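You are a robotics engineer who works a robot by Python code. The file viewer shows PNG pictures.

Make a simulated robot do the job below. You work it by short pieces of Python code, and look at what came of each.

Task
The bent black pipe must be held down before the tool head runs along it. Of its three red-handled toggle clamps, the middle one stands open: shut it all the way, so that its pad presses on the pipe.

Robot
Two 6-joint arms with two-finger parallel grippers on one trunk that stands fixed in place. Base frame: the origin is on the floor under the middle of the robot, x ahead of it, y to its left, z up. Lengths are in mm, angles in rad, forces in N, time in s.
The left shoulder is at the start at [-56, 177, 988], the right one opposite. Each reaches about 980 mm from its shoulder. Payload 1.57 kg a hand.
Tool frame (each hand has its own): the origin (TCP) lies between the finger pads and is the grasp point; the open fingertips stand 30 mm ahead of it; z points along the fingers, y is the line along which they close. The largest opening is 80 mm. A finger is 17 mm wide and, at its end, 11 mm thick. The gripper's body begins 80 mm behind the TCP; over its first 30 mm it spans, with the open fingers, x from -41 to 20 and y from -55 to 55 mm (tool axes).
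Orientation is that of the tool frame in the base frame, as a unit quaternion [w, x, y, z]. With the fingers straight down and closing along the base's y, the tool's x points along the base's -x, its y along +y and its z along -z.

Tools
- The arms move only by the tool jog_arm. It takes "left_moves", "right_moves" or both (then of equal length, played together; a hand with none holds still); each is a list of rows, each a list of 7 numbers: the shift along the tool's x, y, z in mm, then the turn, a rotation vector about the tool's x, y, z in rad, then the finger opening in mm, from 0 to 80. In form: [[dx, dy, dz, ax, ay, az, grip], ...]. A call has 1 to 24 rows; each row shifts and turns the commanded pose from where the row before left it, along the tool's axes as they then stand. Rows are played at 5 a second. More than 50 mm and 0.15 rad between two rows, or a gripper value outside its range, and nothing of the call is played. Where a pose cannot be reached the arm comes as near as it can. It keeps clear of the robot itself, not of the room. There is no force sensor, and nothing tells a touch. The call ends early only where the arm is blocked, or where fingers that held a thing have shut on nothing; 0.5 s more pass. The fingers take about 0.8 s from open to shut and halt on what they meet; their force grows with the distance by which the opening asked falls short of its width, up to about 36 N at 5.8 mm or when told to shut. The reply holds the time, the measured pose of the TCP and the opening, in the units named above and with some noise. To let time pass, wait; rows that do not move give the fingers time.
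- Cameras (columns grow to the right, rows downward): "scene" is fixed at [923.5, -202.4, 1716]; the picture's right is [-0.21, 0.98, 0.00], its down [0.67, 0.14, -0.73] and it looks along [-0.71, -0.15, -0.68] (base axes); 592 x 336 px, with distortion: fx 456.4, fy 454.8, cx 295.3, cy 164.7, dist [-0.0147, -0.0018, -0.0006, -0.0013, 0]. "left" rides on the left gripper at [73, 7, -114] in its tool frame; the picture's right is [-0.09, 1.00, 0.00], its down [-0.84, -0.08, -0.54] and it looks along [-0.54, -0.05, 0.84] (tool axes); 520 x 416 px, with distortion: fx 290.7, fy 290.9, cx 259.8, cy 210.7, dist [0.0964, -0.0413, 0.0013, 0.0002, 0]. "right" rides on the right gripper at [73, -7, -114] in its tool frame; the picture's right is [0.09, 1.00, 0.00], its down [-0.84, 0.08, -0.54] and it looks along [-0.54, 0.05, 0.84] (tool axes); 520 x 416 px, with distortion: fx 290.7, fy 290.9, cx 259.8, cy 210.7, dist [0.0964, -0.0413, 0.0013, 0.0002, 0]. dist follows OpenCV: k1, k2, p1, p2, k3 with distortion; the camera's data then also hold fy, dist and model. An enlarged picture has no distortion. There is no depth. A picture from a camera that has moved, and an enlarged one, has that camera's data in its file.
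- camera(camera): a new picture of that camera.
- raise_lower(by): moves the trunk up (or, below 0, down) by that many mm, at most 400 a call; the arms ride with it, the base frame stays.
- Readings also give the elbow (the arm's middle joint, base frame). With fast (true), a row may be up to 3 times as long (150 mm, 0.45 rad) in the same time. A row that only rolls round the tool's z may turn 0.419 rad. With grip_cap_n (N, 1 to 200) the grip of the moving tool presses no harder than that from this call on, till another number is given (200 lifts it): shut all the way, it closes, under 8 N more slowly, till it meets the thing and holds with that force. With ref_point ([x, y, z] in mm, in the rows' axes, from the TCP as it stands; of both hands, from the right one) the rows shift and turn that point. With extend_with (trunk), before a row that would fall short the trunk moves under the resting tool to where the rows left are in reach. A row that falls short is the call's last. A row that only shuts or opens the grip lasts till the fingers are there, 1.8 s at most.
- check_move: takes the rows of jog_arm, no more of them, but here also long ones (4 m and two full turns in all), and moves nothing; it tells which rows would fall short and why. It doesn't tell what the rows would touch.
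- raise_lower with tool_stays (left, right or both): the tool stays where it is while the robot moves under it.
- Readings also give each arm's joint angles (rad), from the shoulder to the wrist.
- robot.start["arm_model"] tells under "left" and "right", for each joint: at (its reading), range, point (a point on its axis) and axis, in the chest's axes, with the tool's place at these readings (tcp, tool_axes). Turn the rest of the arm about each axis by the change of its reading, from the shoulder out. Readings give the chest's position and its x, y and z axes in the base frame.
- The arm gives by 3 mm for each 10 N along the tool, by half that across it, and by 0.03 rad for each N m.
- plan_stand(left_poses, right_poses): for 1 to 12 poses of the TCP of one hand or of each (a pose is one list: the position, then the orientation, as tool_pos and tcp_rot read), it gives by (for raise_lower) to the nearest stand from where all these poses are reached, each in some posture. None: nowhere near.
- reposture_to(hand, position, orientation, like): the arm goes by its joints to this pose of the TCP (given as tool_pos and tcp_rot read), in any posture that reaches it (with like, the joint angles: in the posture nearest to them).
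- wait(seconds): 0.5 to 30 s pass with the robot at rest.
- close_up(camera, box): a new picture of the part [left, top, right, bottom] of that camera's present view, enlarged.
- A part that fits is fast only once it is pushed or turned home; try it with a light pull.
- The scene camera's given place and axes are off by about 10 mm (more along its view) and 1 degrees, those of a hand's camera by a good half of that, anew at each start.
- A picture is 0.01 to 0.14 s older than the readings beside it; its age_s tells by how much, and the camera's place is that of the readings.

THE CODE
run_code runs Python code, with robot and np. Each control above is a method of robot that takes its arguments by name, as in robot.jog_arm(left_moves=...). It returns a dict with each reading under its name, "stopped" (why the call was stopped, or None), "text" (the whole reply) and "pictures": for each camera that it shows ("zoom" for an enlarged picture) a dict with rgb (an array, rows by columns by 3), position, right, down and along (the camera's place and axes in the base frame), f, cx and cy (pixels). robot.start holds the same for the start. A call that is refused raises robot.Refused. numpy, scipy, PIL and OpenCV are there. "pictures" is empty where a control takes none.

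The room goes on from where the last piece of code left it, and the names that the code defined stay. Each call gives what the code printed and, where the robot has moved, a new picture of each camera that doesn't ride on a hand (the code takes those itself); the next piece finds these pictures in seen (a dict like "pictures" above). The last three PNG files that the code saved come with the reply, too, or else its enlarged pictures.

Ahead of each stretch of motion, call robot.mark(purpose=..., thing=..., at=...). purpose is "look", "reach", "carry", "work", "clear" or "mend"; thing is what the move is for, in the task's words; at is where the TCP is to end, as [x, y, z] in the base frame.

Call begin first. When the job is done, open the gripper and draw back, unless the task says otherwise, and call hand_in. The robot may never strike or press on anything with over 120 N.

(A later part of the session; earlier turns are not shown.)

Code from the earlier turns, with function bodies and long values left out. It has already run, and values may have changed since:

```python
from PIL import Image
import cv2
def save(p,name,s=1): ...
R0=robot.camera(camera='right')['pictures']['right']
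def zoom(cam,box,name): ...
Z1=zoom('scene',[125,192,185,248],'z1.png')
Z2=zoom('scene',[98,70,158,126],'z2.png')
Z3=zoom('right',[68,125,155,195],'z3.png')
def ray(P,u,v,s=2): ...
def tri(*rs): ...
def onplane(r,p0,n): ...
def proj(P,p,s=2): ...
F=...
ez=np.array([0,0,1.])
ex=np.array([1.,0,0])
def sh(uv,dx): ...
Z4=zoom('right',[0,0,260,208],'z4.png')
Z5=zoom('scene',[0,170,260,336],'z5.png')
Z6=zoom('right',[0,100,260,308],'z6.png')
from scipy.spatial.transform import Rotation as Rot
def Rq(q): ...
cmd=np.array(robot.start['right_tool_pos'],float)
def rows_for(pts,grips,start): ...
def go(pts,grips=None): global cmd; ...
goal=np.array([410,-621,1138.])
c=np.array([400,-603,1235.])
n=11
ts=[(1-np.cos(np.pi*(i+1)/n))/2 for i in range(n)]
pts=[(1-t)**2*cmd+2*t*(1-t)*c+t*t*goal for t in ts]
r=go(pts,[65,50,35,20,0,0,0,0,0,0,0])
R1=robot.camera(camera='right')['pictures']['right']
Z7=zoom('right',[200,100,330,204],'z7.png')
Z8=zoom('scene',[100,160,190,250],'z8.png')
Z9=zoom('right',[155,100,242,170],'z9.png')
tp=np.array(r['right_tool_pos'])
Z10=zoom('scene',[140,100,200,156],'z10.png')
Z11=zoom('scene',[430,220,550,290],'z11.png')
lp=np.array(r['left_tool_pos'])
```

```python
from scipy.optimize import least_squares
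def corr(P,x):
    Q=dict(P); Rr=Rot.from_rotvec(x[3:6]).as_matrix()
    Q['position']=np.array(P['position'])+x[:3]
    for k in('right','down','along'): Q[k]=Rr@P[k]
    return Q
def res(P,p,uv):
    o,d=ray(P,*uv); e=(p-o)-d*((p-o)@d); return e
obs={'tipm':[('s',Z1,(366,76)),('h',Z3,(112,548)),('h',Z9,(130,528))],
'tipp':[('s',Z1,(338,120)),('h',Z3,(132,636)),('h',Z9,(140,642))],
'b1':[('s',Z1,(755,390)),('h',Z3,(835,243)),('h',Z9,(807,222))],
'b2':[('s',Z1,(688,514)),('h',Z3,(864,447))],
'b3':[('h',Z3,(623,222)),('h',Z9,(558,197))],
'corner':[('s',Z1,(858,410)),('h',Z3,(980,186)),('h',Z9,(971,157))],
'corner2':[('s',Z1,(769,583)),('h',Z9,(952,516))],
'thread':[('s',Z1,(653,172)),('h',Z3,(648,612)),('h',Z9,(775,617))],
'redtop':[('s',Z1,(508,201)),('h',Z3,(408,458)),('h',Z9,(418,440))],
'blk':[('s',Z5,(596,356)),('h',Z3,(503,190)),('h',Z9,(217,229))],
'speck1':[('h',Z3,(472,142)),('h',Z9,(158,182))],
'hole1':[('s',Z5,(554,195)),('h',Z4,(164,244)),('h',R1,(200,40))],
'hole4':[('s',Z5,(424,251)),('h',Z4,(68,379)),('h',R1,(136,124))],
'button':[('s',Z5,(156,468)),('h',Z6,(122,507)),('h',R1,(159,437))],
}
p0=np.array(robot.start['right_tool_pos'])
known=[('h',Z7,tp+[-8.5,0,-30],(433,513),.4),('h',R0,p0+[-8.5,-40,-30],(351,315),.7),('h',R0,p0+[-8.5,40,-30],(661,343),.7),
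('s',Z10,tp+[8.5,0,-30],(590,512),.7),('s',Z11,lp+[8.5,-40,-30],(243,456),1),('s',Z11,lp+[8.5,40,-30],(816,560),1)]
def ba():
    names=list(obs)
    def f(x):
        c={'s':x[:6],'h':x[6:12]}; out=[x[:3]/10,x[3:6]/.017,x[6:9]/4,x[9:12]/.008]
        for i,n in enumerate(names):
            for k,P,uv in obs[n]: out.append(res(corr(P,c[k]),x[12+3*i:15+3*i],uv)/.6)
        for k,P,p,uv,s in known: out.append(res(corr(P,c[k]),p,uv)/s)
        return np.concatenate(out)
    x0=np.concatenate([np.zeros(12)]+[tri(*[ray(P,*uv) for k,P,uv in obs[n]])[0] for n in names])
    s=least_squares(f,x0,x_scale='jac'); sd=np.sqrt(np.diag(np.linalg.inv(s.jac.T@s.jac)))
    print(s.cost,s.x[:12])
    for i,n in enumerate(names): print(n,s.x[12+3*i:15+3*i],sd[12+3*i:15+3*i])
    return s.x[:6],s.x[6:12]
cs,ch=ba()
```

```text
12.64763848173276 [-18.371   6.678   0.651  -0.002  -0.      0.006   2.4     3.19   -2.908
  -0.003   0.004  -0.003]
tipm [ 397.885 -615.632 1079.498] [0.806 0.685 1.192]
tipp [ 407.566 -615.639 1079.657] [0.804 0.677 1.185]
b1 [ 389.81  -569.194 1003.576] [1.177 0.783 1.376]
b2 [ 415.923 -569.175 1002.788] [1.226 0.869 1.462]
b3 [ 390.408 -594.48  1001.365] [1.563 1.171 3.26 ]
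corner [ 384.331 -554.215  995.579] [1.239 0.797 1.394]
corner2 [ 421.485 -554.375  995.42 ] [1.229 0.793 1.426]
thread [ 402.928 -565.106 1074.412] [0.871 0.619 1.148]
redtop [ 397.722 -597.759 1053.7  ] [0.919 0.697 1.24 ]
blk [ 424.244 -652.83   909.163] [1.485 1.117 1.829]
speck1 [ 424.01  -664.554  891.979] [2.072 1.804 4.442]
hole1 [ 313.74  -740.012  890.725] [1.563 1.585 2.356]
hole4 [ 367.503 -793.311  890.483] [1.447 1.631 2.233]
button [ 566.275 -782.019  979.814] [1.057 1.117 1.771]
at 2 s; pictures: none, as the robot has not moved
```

```python
cmd=tp.copy()
goal=np.array([402.7,-611,1140.])
pts=[cmd+(goal-cmd)*t for t in (.12,.35,.6,.82,.95,1)]
t=robot.check_move(right_moves=rows_for(pts+[[402.7,-611,1110],[402.7,-622,1101],[402.7,-632,1085],[402.7,-636,1060],[402.7,-636,1040]],[0]*11,cmd))['text']; print(t)
if t.startswith('every row'):
    robot.mark(purpose='reach',thing='red handle of the middle toggle clamp',at=goal.tolist())
    r=go(pts); print(r['text'])
    R2=robot.camera(camera='right')['pictures']['right']; save(R2,'r.png',2)
    Z12=zoom('right',[205,60,355,180],'z12.png'); save(Z12,'z12.png',2)
    Z13=zoom('scene',[110,165,190,245],'z13.png'); save(Z13,'z13.png',2)
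```

```text
every row is in reach
stopped None cmd [ 402.7 -611.  1140. ] meas [402.0, -611.7, 1140.2] [0.001, 0.0, 1.0, 0.002] 0.0 [-85.4, -0.3, 991.9]
time_s: 3.1
left_tool_pos: [493.0, -17.3, 1200.1]
left_tcp_rot: [0.0, 0.0, 1.0, -0.001]
left_gripper_width: 79.8
left_joint angles: [-0.382, 0.586, 0.0, 0.798, -0.054, 1.435, 0.386]
left_elbow: [160.9, 105.8, 1245.5]
right_tool_pos: [402.0, -611.7, 1140.2]
right_tcp_rot: [0.001, 0.0, 1.0, 0.002]
right_gripper_width: 0.0
right_joint angles: [0.829, 0.726, 0.0, 0.974, 0.11, 1.475, -0.834]
right_elbow: [131.8, -342.9, 1222.5]
right joints allow a turn about the tool's z of: [3.84, -2.094]
trunk travel left (down, up): [-271.0, 56.0]
chest position: [-85.4, -0.3, 991.9]
chest axes: [[0.9894, 0.0, -0.1451], [0.0, 1.0, 0.0001], [0.1451, -0.0001, 0.9894]]
at 3 s; pictures: scene, r.png, z12.png, z13.png
```

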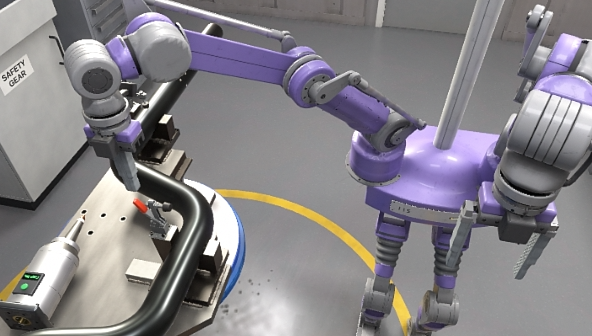

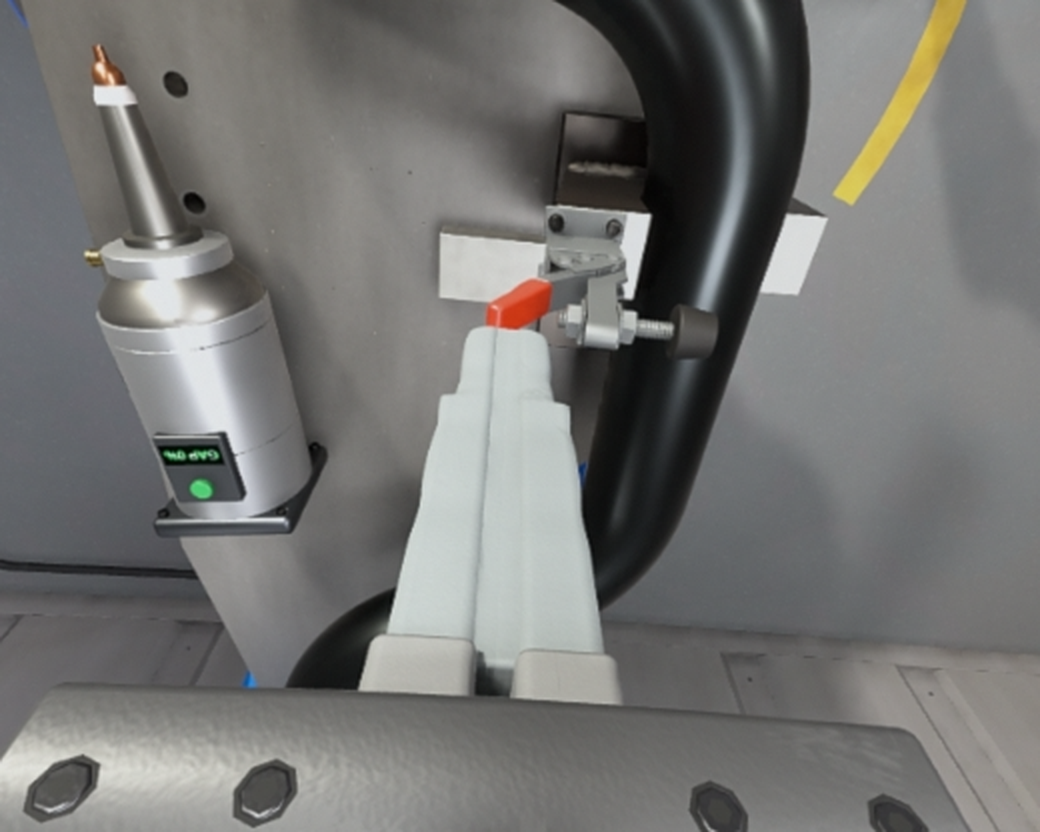

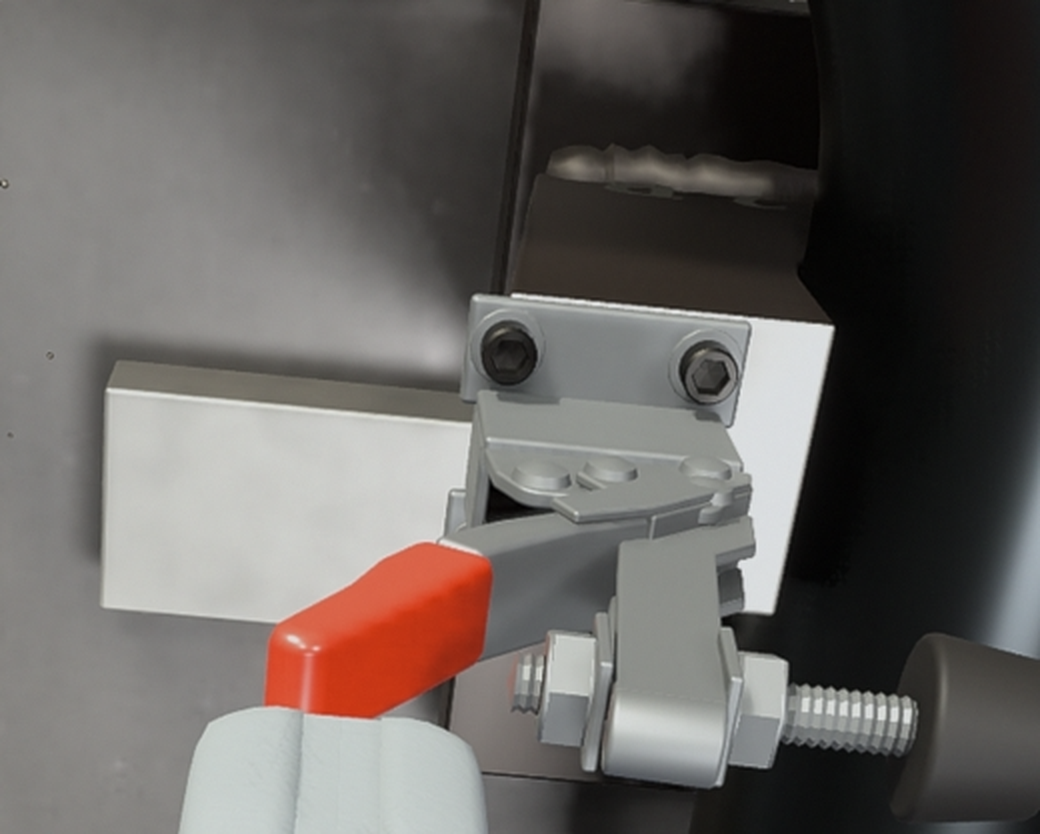

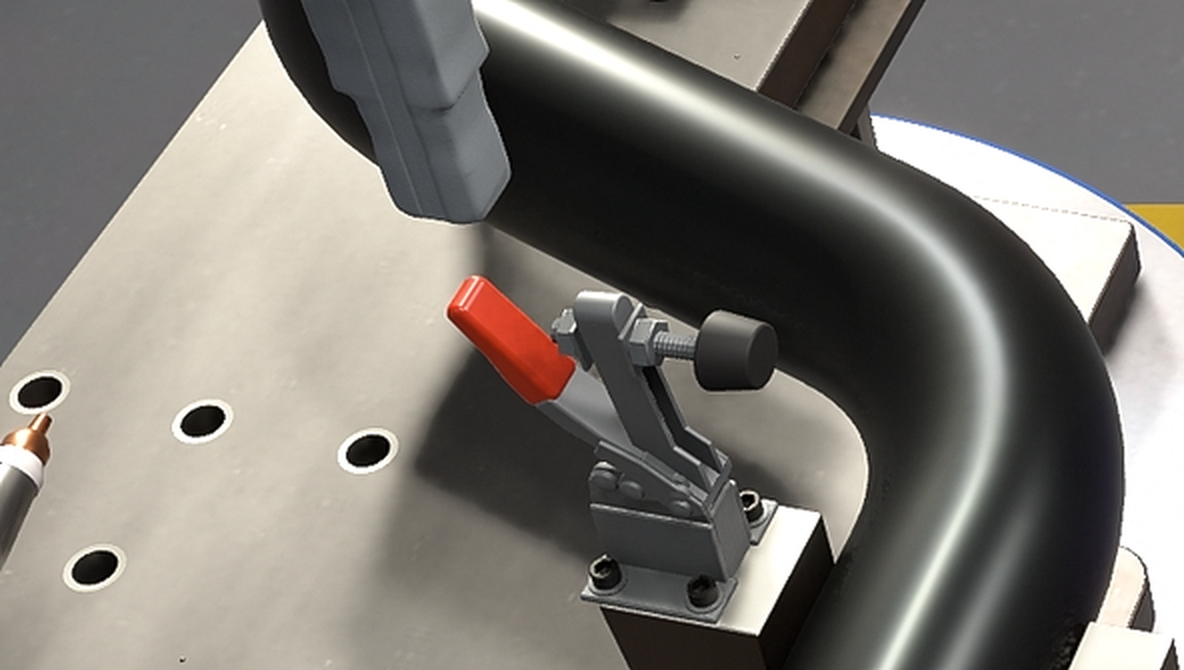

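```python
tp2=np.array(r['right_tool_pos'])
for n,uv in dict(tipm=(300,648),b1=(710,376),b3=(508,358),corner=(833,326),redtop=(486,560),blk=(107,390)).items(): obs[n].append(('h',Z12,uv))
obs['hole4'].append(('h',R2,(176,84))); obs['button'].append(('h',R2,(201,489)))
known.append(('s',Z13,tp2+[8.5,0,-30],(436,219),.6))
cs,ch=ba()
C1=corr(Z1,cs);C2=corr(Z2,cs);C12=corr(Z12,ch)
b=tri(ray(C1,755,390),ray(C12,710,376))[0]; b2=onplane(ray(C1,688,514),b,ez); mid=(b+b2)/2; print(b,b2)
bs=[onplane(ray(C2,*uv),b,ez) for uv in ((601,455),(655,386))]; m2=sum(bs)/2; print(bs)
for n,uv,dx in [('tip+x top',(284,291),5),('tip-x top',(302,269),-5),('red end top +x',(408,309),5.5),('red end top -x',(429,283),-5.5),('r1',(494,336),8),('r2',(525,340),8),('r4',(552,314),8)]:
    print(n,onplane(ray(C2,*uv),m2+[dx,0,0],ex)-m2+mid)
print('r1',tri(ray(C1,550,362),ray(C12,543,472)))
for n,uv in dict(r1=(550,362),r2=(588,376),r3=(657,402)).items(): print(n,onplane(ray(C1,*uv),mid+[8,0,0],ex))
print('spindle top',onplane(ray(C12,513,682),mid,ex))
```

```text
21.240828984883386 [-21.49    3.66    5.337   0.002  -0.009   0.004   0.913   2.598  -3.065
   0.001  -0.006  -0.004]
tipm [ 399.773 -615.729 1078.791] [0.523 0.476 0.865]
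tipp [ 409.232 -615.561 1079.045] [0.569 0.575 0.915]
b1 [ 392.212 -568.87  1002.688] [0.735 0.536 0.98 ]
b2 [ 418.439 -568.647 1002.593] [0.813 0.687 1.128]
b3 [ 392.631 -593.801 1001.094] [0.892 0.601 1.804]
corner [ 386.805 -553.672  994.889] [0.781 0.556 0.992]
corner2 [ 423.83  -553.794  995.047] [0.877 0.639 1.157]
thread [ 404.704 -564.867 1073.964] [0.614 0.523 0.904]
redtop [ 399.702 -597.7   1052.898] [0.579 0.478 0.891]
blk [ 427.297 -651.905  908.699] [0.884 0.684 1.286]
speck1 [ 426.783 -663.197  892.424] [1.687 1.696 4.228]
hole1 [ 316.594 -739.188  888.634] [0.906 1.132 1.865]
hole4 [ 370.404 -792.308  888.885] [0.777 1.046 1.713]
button [ 568.661 -781.41   980.408] [0.694 0.757 1.094]
[ 392.11  -568.87  1002.618] [ 418.458 -568.619 1002.618]
[array([  49.143, -829.788, 1002.618]), array([  22.915, -830.031, 1002.618])]
tip+x top [ 410.284 -640.912 1029.968]
tip-x top [ 400.284 -642.519 1028.779]
red end top +x [ 410.784 -610.868 1029.992]
red end top -x [ 399.784 -611.986 1029.2  ]
r1 [ 413.284 -589.704 1027.728]
r2 [ 413.284 -582.328 1027.776]
r4 [ 413.284 -573.633 1035.933]
r1 (array([ 403.032, -592.63 , 1018.651]), [np.float64(3.581275018162463), np.float64(3.581275018162654)])
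r1 [ 413.284 -588.996 1030.615]
r2 [ 413.284 -582.798 1028.638]
r3 [ 413.284 -571.563 1024.884]
spindle top [ 405.284 -595.684 1071.007]
at 3 s; pictures: none, as the robot has not moved
```

```python
X=405.2
app=[np.array([404.5,-610.8,1128.]),np.array([X,-610.8,1117.])]
arc=[]
for s in np.linspace(0,1,10):
    th=np.radians(57+(1.5-57)*s); rr=60.8-1.6*s
    arc.append(np.array([X,-582.5-rr*np.cos(th)+4.8+2.5*s,1058+rr*np.sin(th)]))
arc.append(arc[-1]+[0,0,-4])
pts=app+arc; print(np.array(pts))
t=robot.check_move(right_moves=rows_for(pts,[0]*len(pts),cmd))['text']; print(t)
if t.startswith('every row'):
    robot.mark(purpose='work',thing='red handle of the middle toggle clamp',at=pts[-1].tolist())
    r=go(pts); print(r['text'])
    Z14=zoom('right',[205,80,455,280],'z14.png'); save(Z14,'z14.png',2)
    Z15=zoom('scene',[125,192,185,248],'z15.png'); save(Z15,'z15.png',2)
```

```text
[[ 404.5   -610.8   1128.   ]
 [ 405.2   -610.8   1117.   ]
 [ 405.2   -610.814 1108.991]
 [ 405.2   -615.71  1105.001]
 [ 405.2   -620.133 1100.491]
 [ 405.2   -624.032 1095.517]
 [ 405.2   -627.361 1090.138]
 [ 405.2   -630.082 1084.42 ]
 [ 405.2   -632.164 1078.43 ]
 [ 405.2   -633.584 1072.24 ]
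 [ 405.2   -634.325 1065.922]
 [ 405.2   -634.38  1059.55 ]
 [ 405.2   -634.38  1055.55 ]]
every row is in reach
stopped None cmd [ 405.2  -634.38 1055.55] meas [405.5, -632.0, 1064.4] [0.001, 0.0, 1.0, -0.004] 0.0 [-85.0, 0.2, 992.6]
time_s: 5.9
left_tool_pos: [490.9, -16.4, 1201.4]
left_tcp_rot: [0.0, 0.0, 1.0, -0.002]
left_gripper_width: 79.8
left_joint angles: [-0.382, 0.583, 0.0, 0.803, -0.054, 1.436, 0.386]
left_elbow: [160.5, 104.0, 1246.2]
right_tool_pos: [405.5, -632.0, 1064.4]
right_tcp_rot: [0.001, 0.0, 1.0, -0.004]
right_gripper_width: 0.0
right_joint angles: [0.836, 0.661, 0.0, 1.29, 0.108, 1.47, -0.841]
right_elbow: [124.8, -334.7, 1234.7]
right joints allow a turn about the tool's z of: [3.84, -2.094]
trunk travel left (down, up): [-271.0, 56.0]
chest position: [-85.0, 0.2, 992.6]
chest axes: [[0.9895, -0.0001, -0.1443], [0.0, 1.0, -0.001], [0.1443, 0.001, 0.9895]]
at 6 s; pictures: scene, z14.png, z15.png
```

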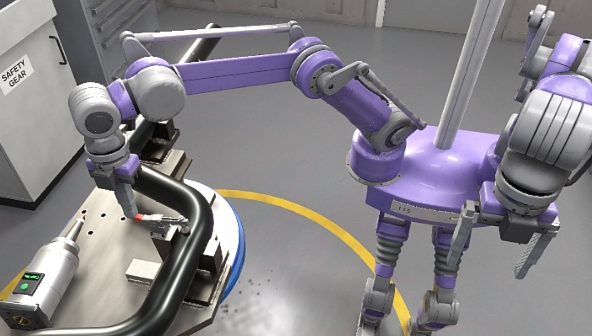

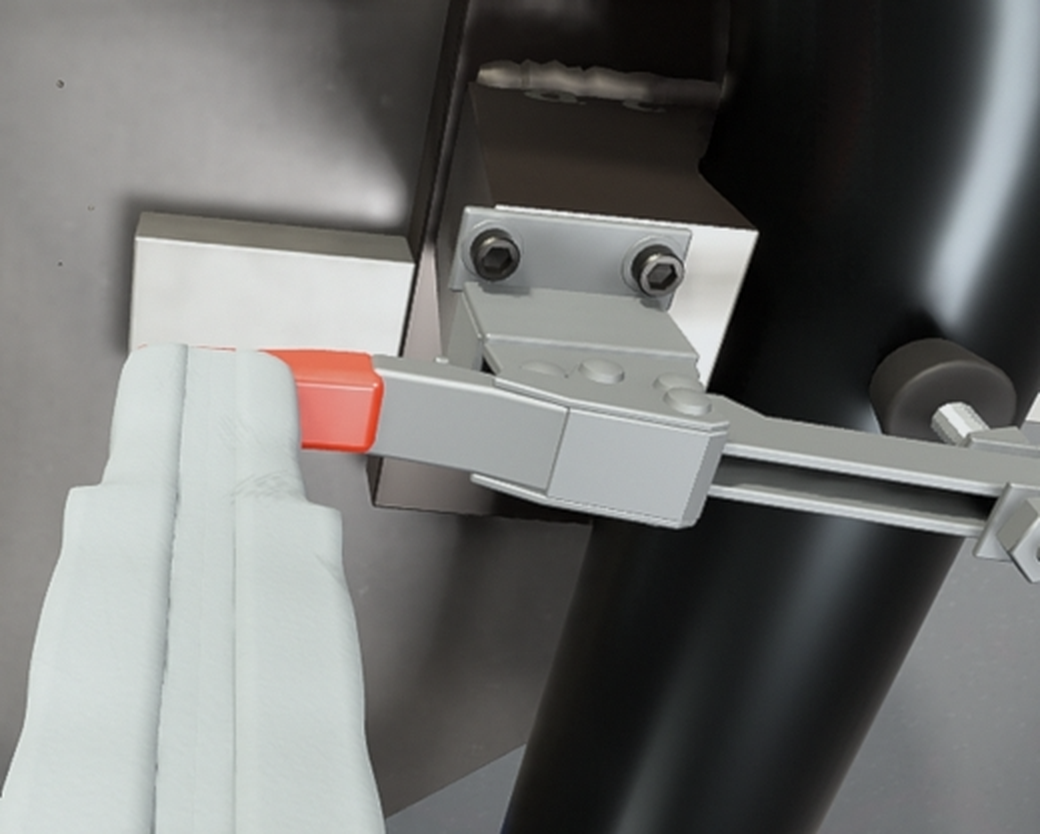

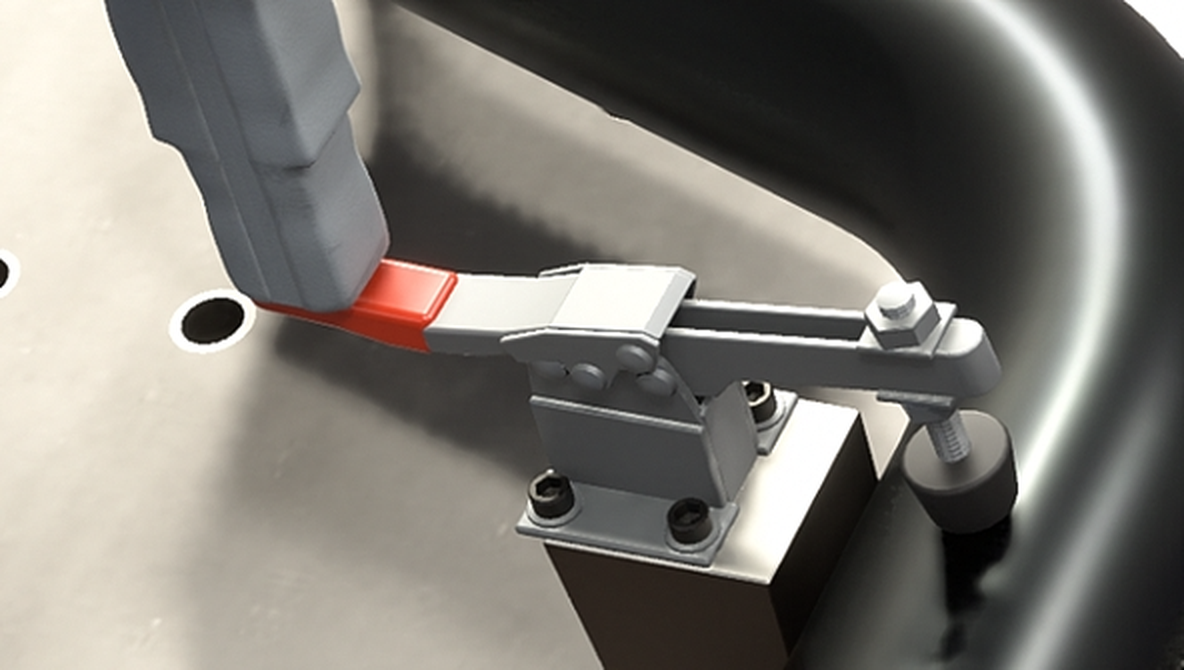

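```python
C15=corr(Z15,cs)
for n,uv,uv2,dx in [('red end top +x',(426,323),(408,309),5.5),('red end top -x',(457,275),(429,283),-5.5),('red bottom',(428,351),(411,338),6),('r2',(588,376),(525,340),8),('r3',(656,381),(572,342),8),('r4',(634,357),(552,314),8),('spindle',(895,294),(741,254),0)]:
    print(n,onplane(ray(C15,*uv),mid+[dx,0,0],ex),onplane(ray(C2,*uv2),m2+[dx,0,0],ex)-m2+mid)
```

```text
red end top +x [ 410.784 -611.742 1031.728] [ 410.784 -610.868 1029.992]
red end top -x [ 399.784 -611.729 1031.057] [ 399.784 -611.986 1029.2  ]
red bottom [ 411.284 -612.885 1024.829] [ 411.284 -612.164 1022.432]
r2 [ 413.284 -582.798 1028.638] [ 413.284 -582.328 1027.776]
r3 [ 413.284 -570.488 1030.581] [ 413.284 -570.859 1028.972]
r4 [ 413.284 -573.109 1036.029] [ 413.284 -573.633 1035.933]
spindle [ 405.284 -528.171 1053.879] [ 405.284 -529.006 1052.644]
at 6 s; pictures: none, as the robot has not moved
```

```python
pts=[cmd+[0,0,-d] for d in (3,6,8)]
robot.mark(purpose='work',thing='red handle of the middle toggle clamp',at=pts[-1].tolist())
r=go(pts)
Z16=zoom('right',[205,80,455,280],'z16.png'); save(Z16,'z16.png',2)
Z17=zoom('scene',[125,192,185,248],'z17.png'); save(Z17,'z17.png',2)
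```

```text
stopped None cmd [ 405.2  -634.38 1047.55] meas [404.2, -632.1, 1061.9] [0.003, 0.0, 1.0, -0.004] 0.0 [-86.6, 2.4, 993.6]
at 7 s; pictures: scene, z16.png, z17.png
```

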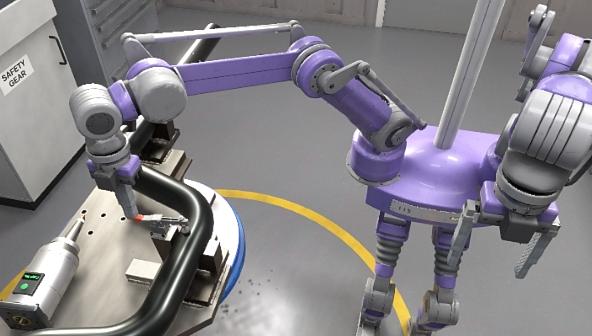

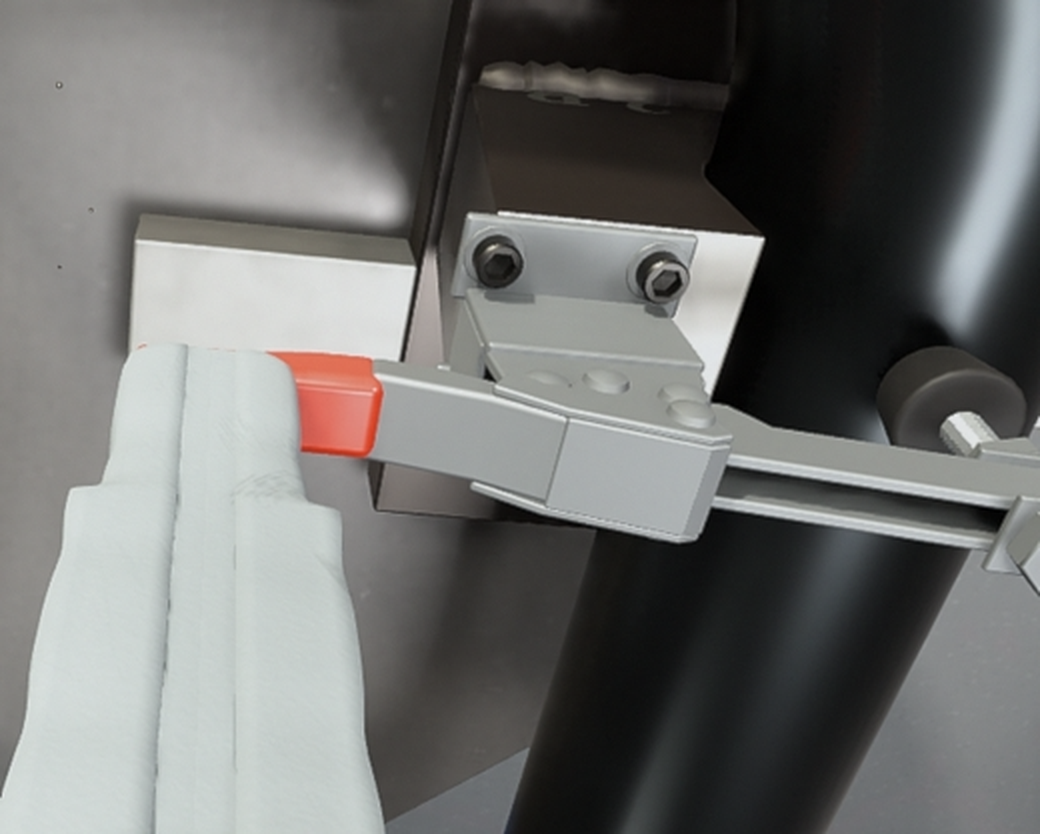

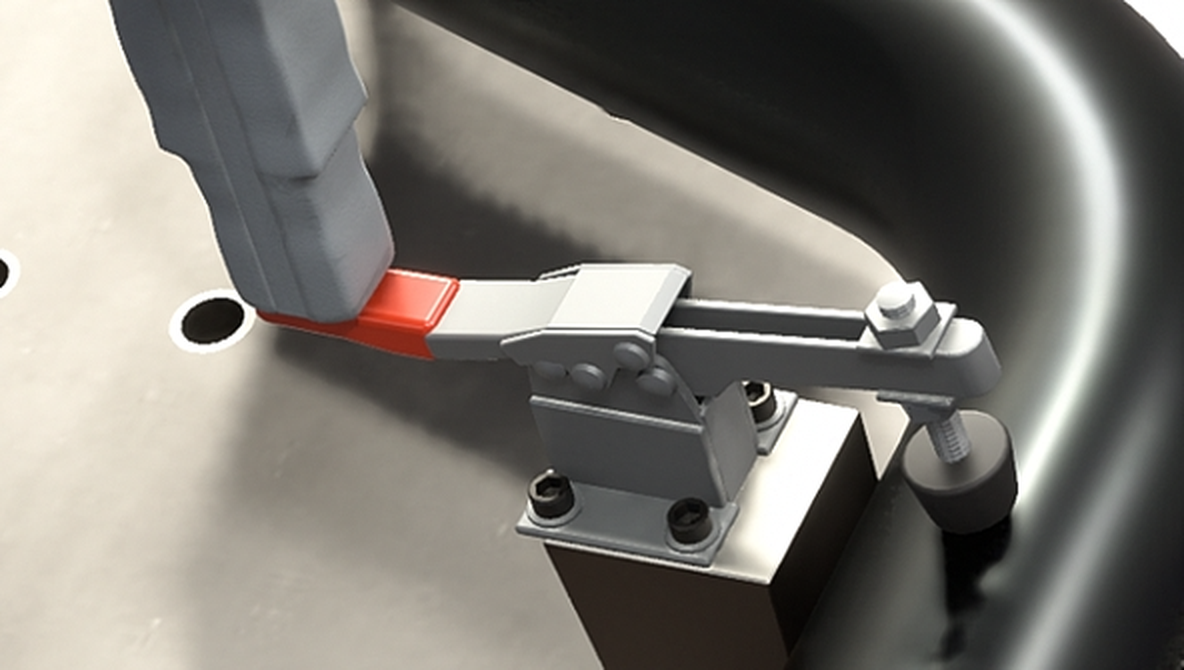

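```python
def rect(P,m,dx,sc=9):
    ys=np.arange(-85,55,1/sc); zs=np.arange(55,-10,-1/sc)
    Y,Zz=np.meshgrid(ys,zs); q=np.stack([np.full_like(Y,dx),Y,Zz],-1)+m-P['position']
    w=q@P['along']; u=P['cx']+P['f']*(q@P['right'])/w; v=P['cy']+P['f']*(q@P['down'])/w
    im=cv2.remap(P['rgb'],u.astype('f4'),v.astype('f4'),cv2.INTER_CUBIC).copy()
    for z in (15,20,25,30,35): im[int((55-z)*sc),::3]=(0,255,0)
    for y in range(-80,50,10): im[::3,int((y+85)*sc)]=(0,255,255)
    return im
Image.fromarray(np.vstack([rect(C2,m2,6.5),rect(corr(Z17,cs),mid,6.5)])).save('cmp.png')
```

```text
at 7 s; pictures: cmp.png
```

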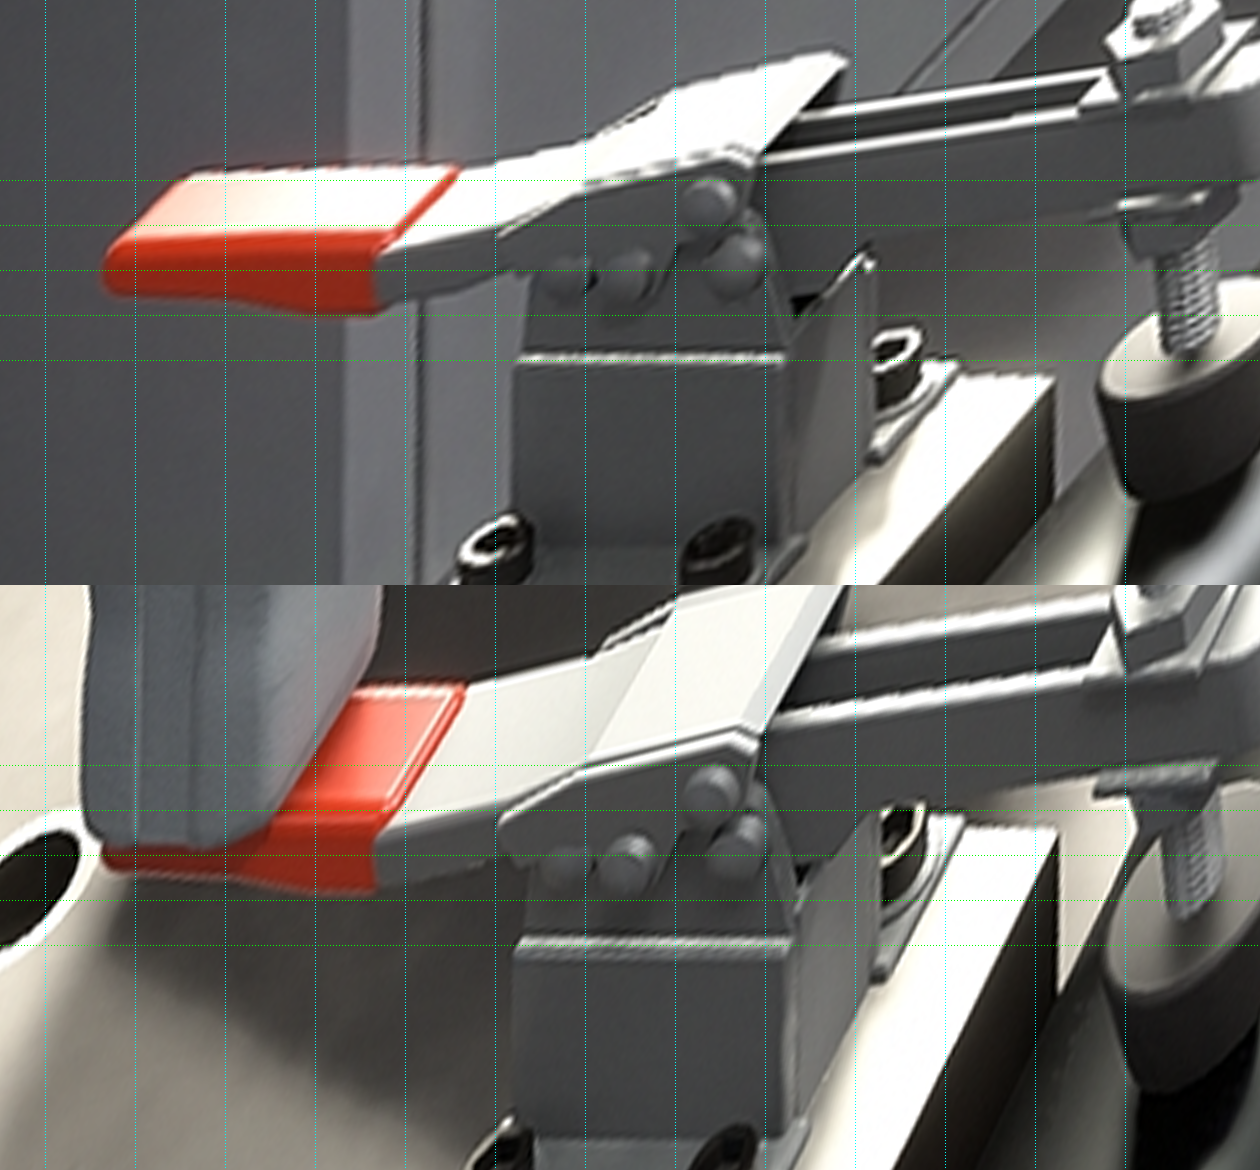

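```python
pts=[cmd+[0,0,-d] for d in (2.5,5)]
robot.mark(purpose='work',thing='red handle of the middle toggle clamp',at=pts[-1].tolist())
r=go(pts)
Z18=zoom('scene',[125,192,185,248],'z18.png'); save(Z18,'z18.png',2)
def redlow(Z):
    a=Z['rgb'].astype(float); m=(a[...,0]>1.8*a[...,1])&(a[...,0]>70)
    return [int(np.nonzero(m[:,c])[0].max()) if m[:,c].any() else None for c in (135,145,160,180,200,210)]
print(redlow(Z15),redlow(Z17),redlow(Z18))
```

```text
stopped None cmd [ 405.2  -634.38 1042.55] meas [404.1, -632.0, 1061.9] [0.004, 0.0, 1.0, -0.005] 0.0 [-86.7, 2.8, 993.6]
[154, 156, 160, 166, 172, 174] [160, 162, 165, 170, 176, 178] [160, 162, 165, 170, 176, 178]
at 7 s; pictures: scene, z18.png
```

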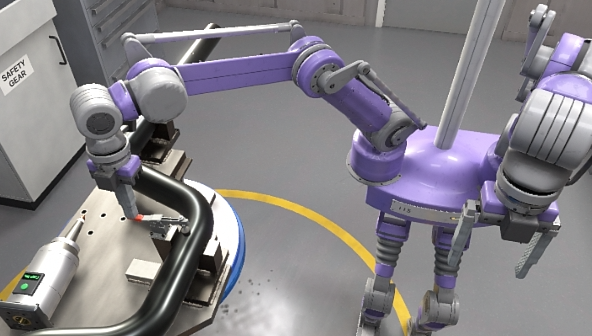

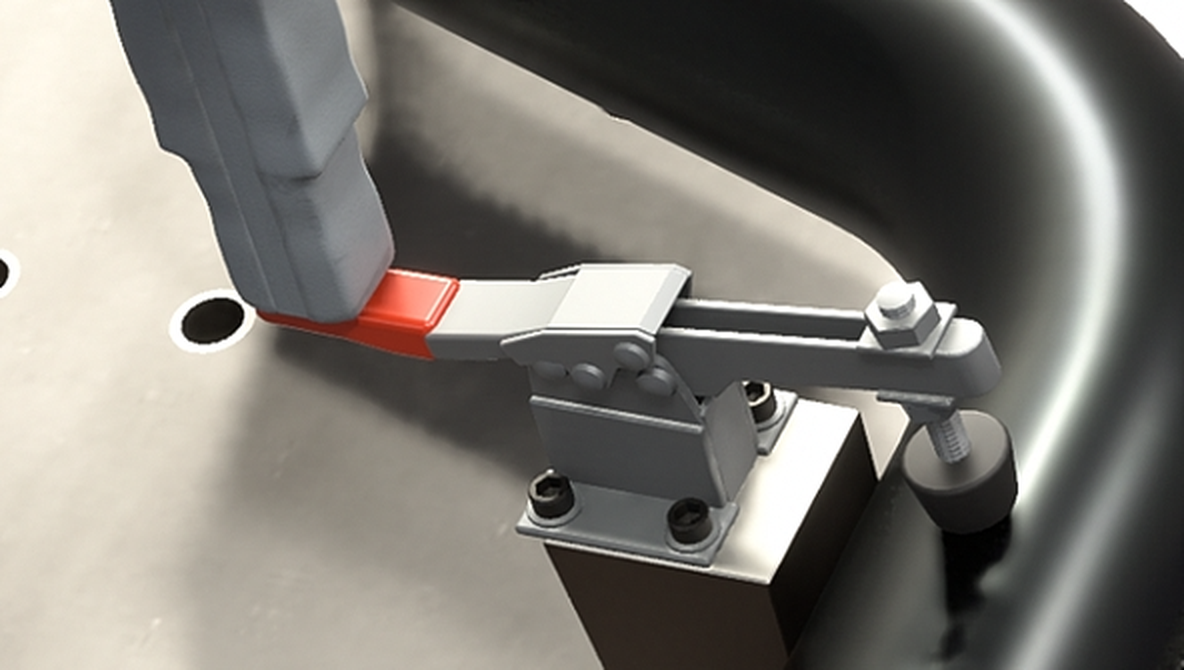

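```python
pts=[np.array(p,float) for p in ([X,-634,1058],[X,-633,1085],[402,-628,1118],[395,-615,1148],[387,-600,1168],[383,-592,1175])]
gr=[0,0,25,55,80,80]
t=robot.check_move(right_moves=rows_for(pts,gr,cmd))['text']; print(t)
if t.startswith('every row'):
    robot.mark(purpose='clear',thing='middle toggle clamp',at=pts[-1].tolist())
    r=go(pts,gr)
    Z19=zoom('scene',[125,192,185,248],'z19.png'); save(Z19,'z19.png',2)
    print(redlow(Z18),redlow(Z19))
    Image.fromarray(np.vstack([rect(C2,m2,6.5),rect(corr(Z19,cs),mid,6.5)])).save('cmp.png')
```

```text
every row is in reach
stopped None cmd [ 383. -592. 1175.] meas [383.6, -591.5, 1175.1] [0.0, 0.0, 1.0, -0.001] 80.0 [-86.5, 0.9, 993.3]
[160, 162, 165, 170, 176, 178] [160, 162, 166, 170, 176, 178]
at 9 s; pictures: scene, z19.png, cmp.png
```

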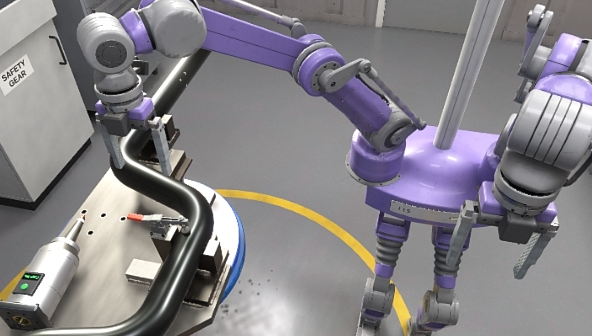

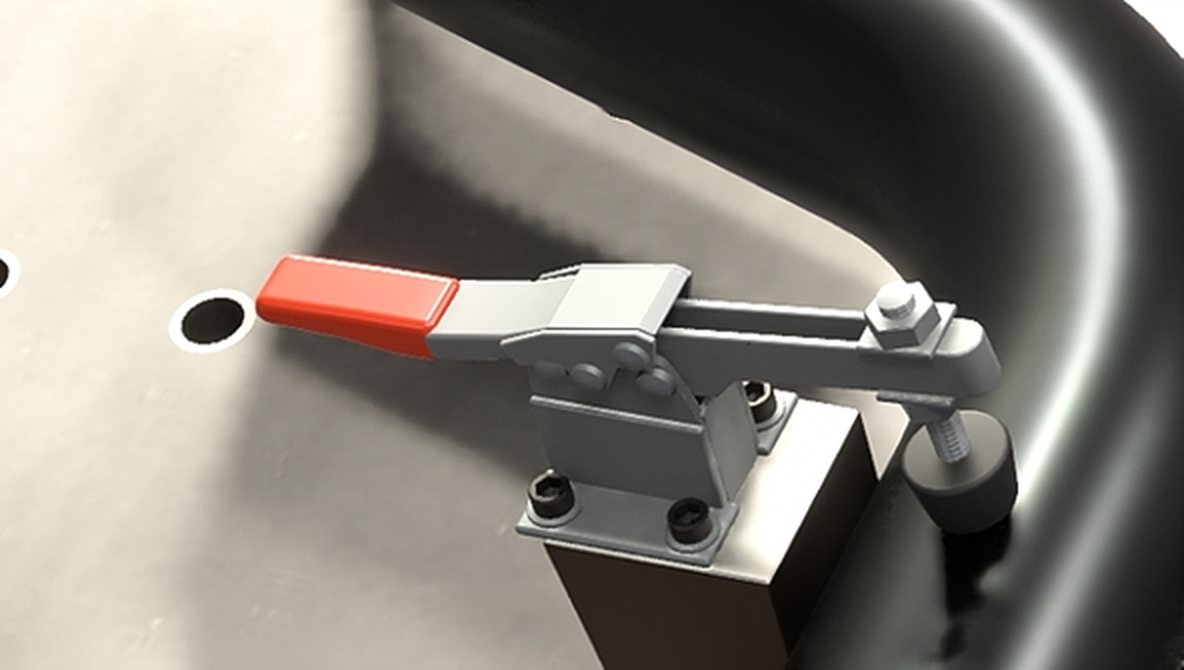

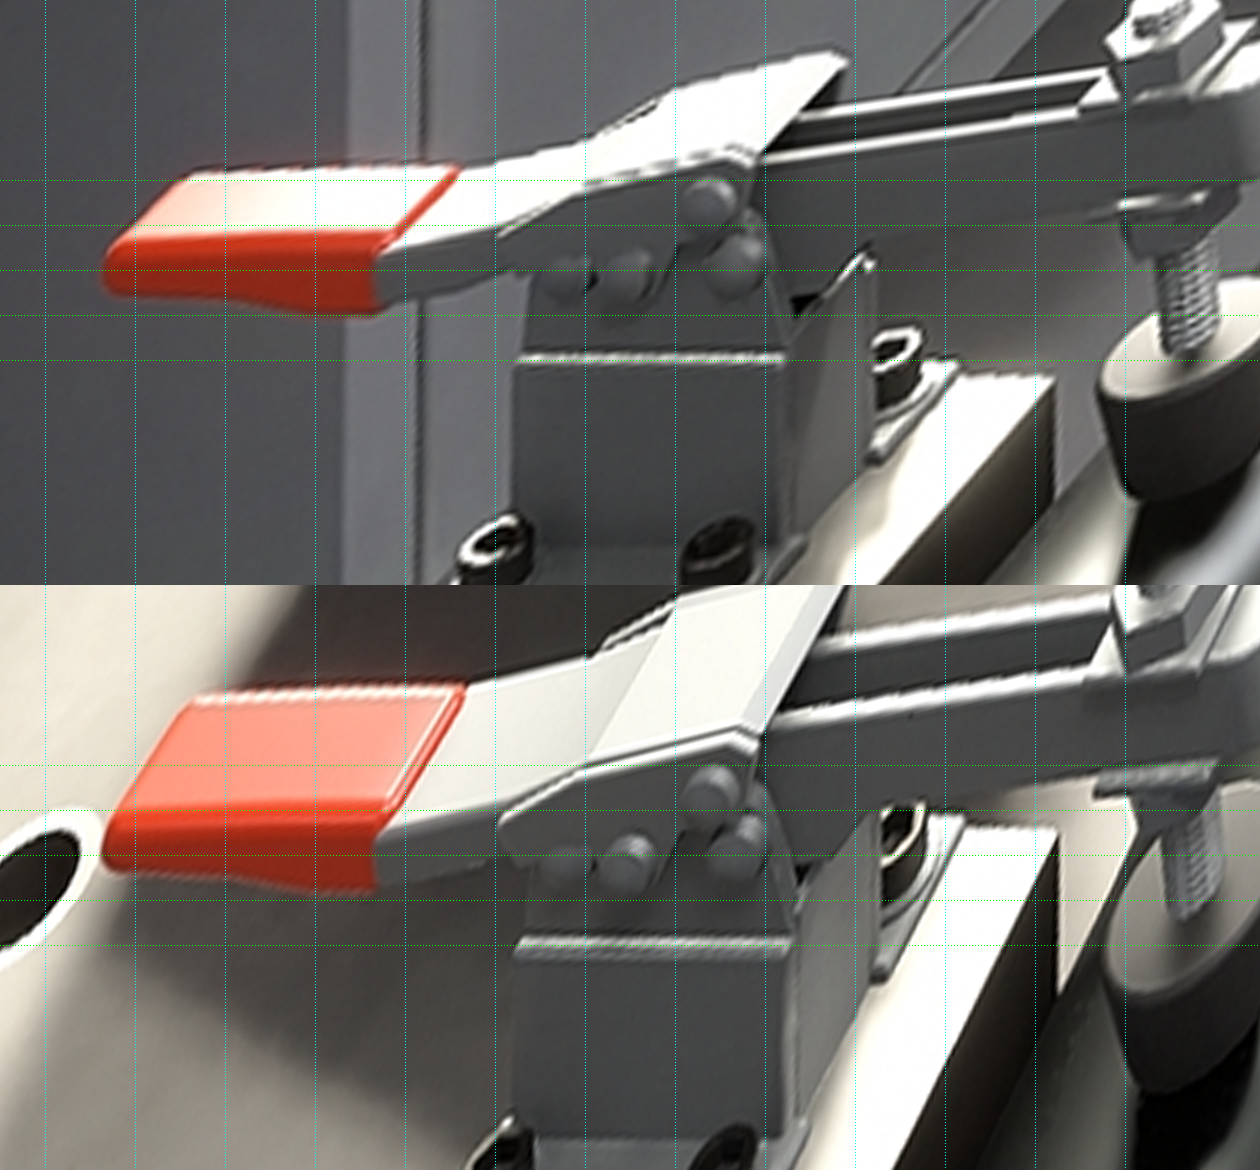

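Request:
hand_in()

```text
Handed in.
```

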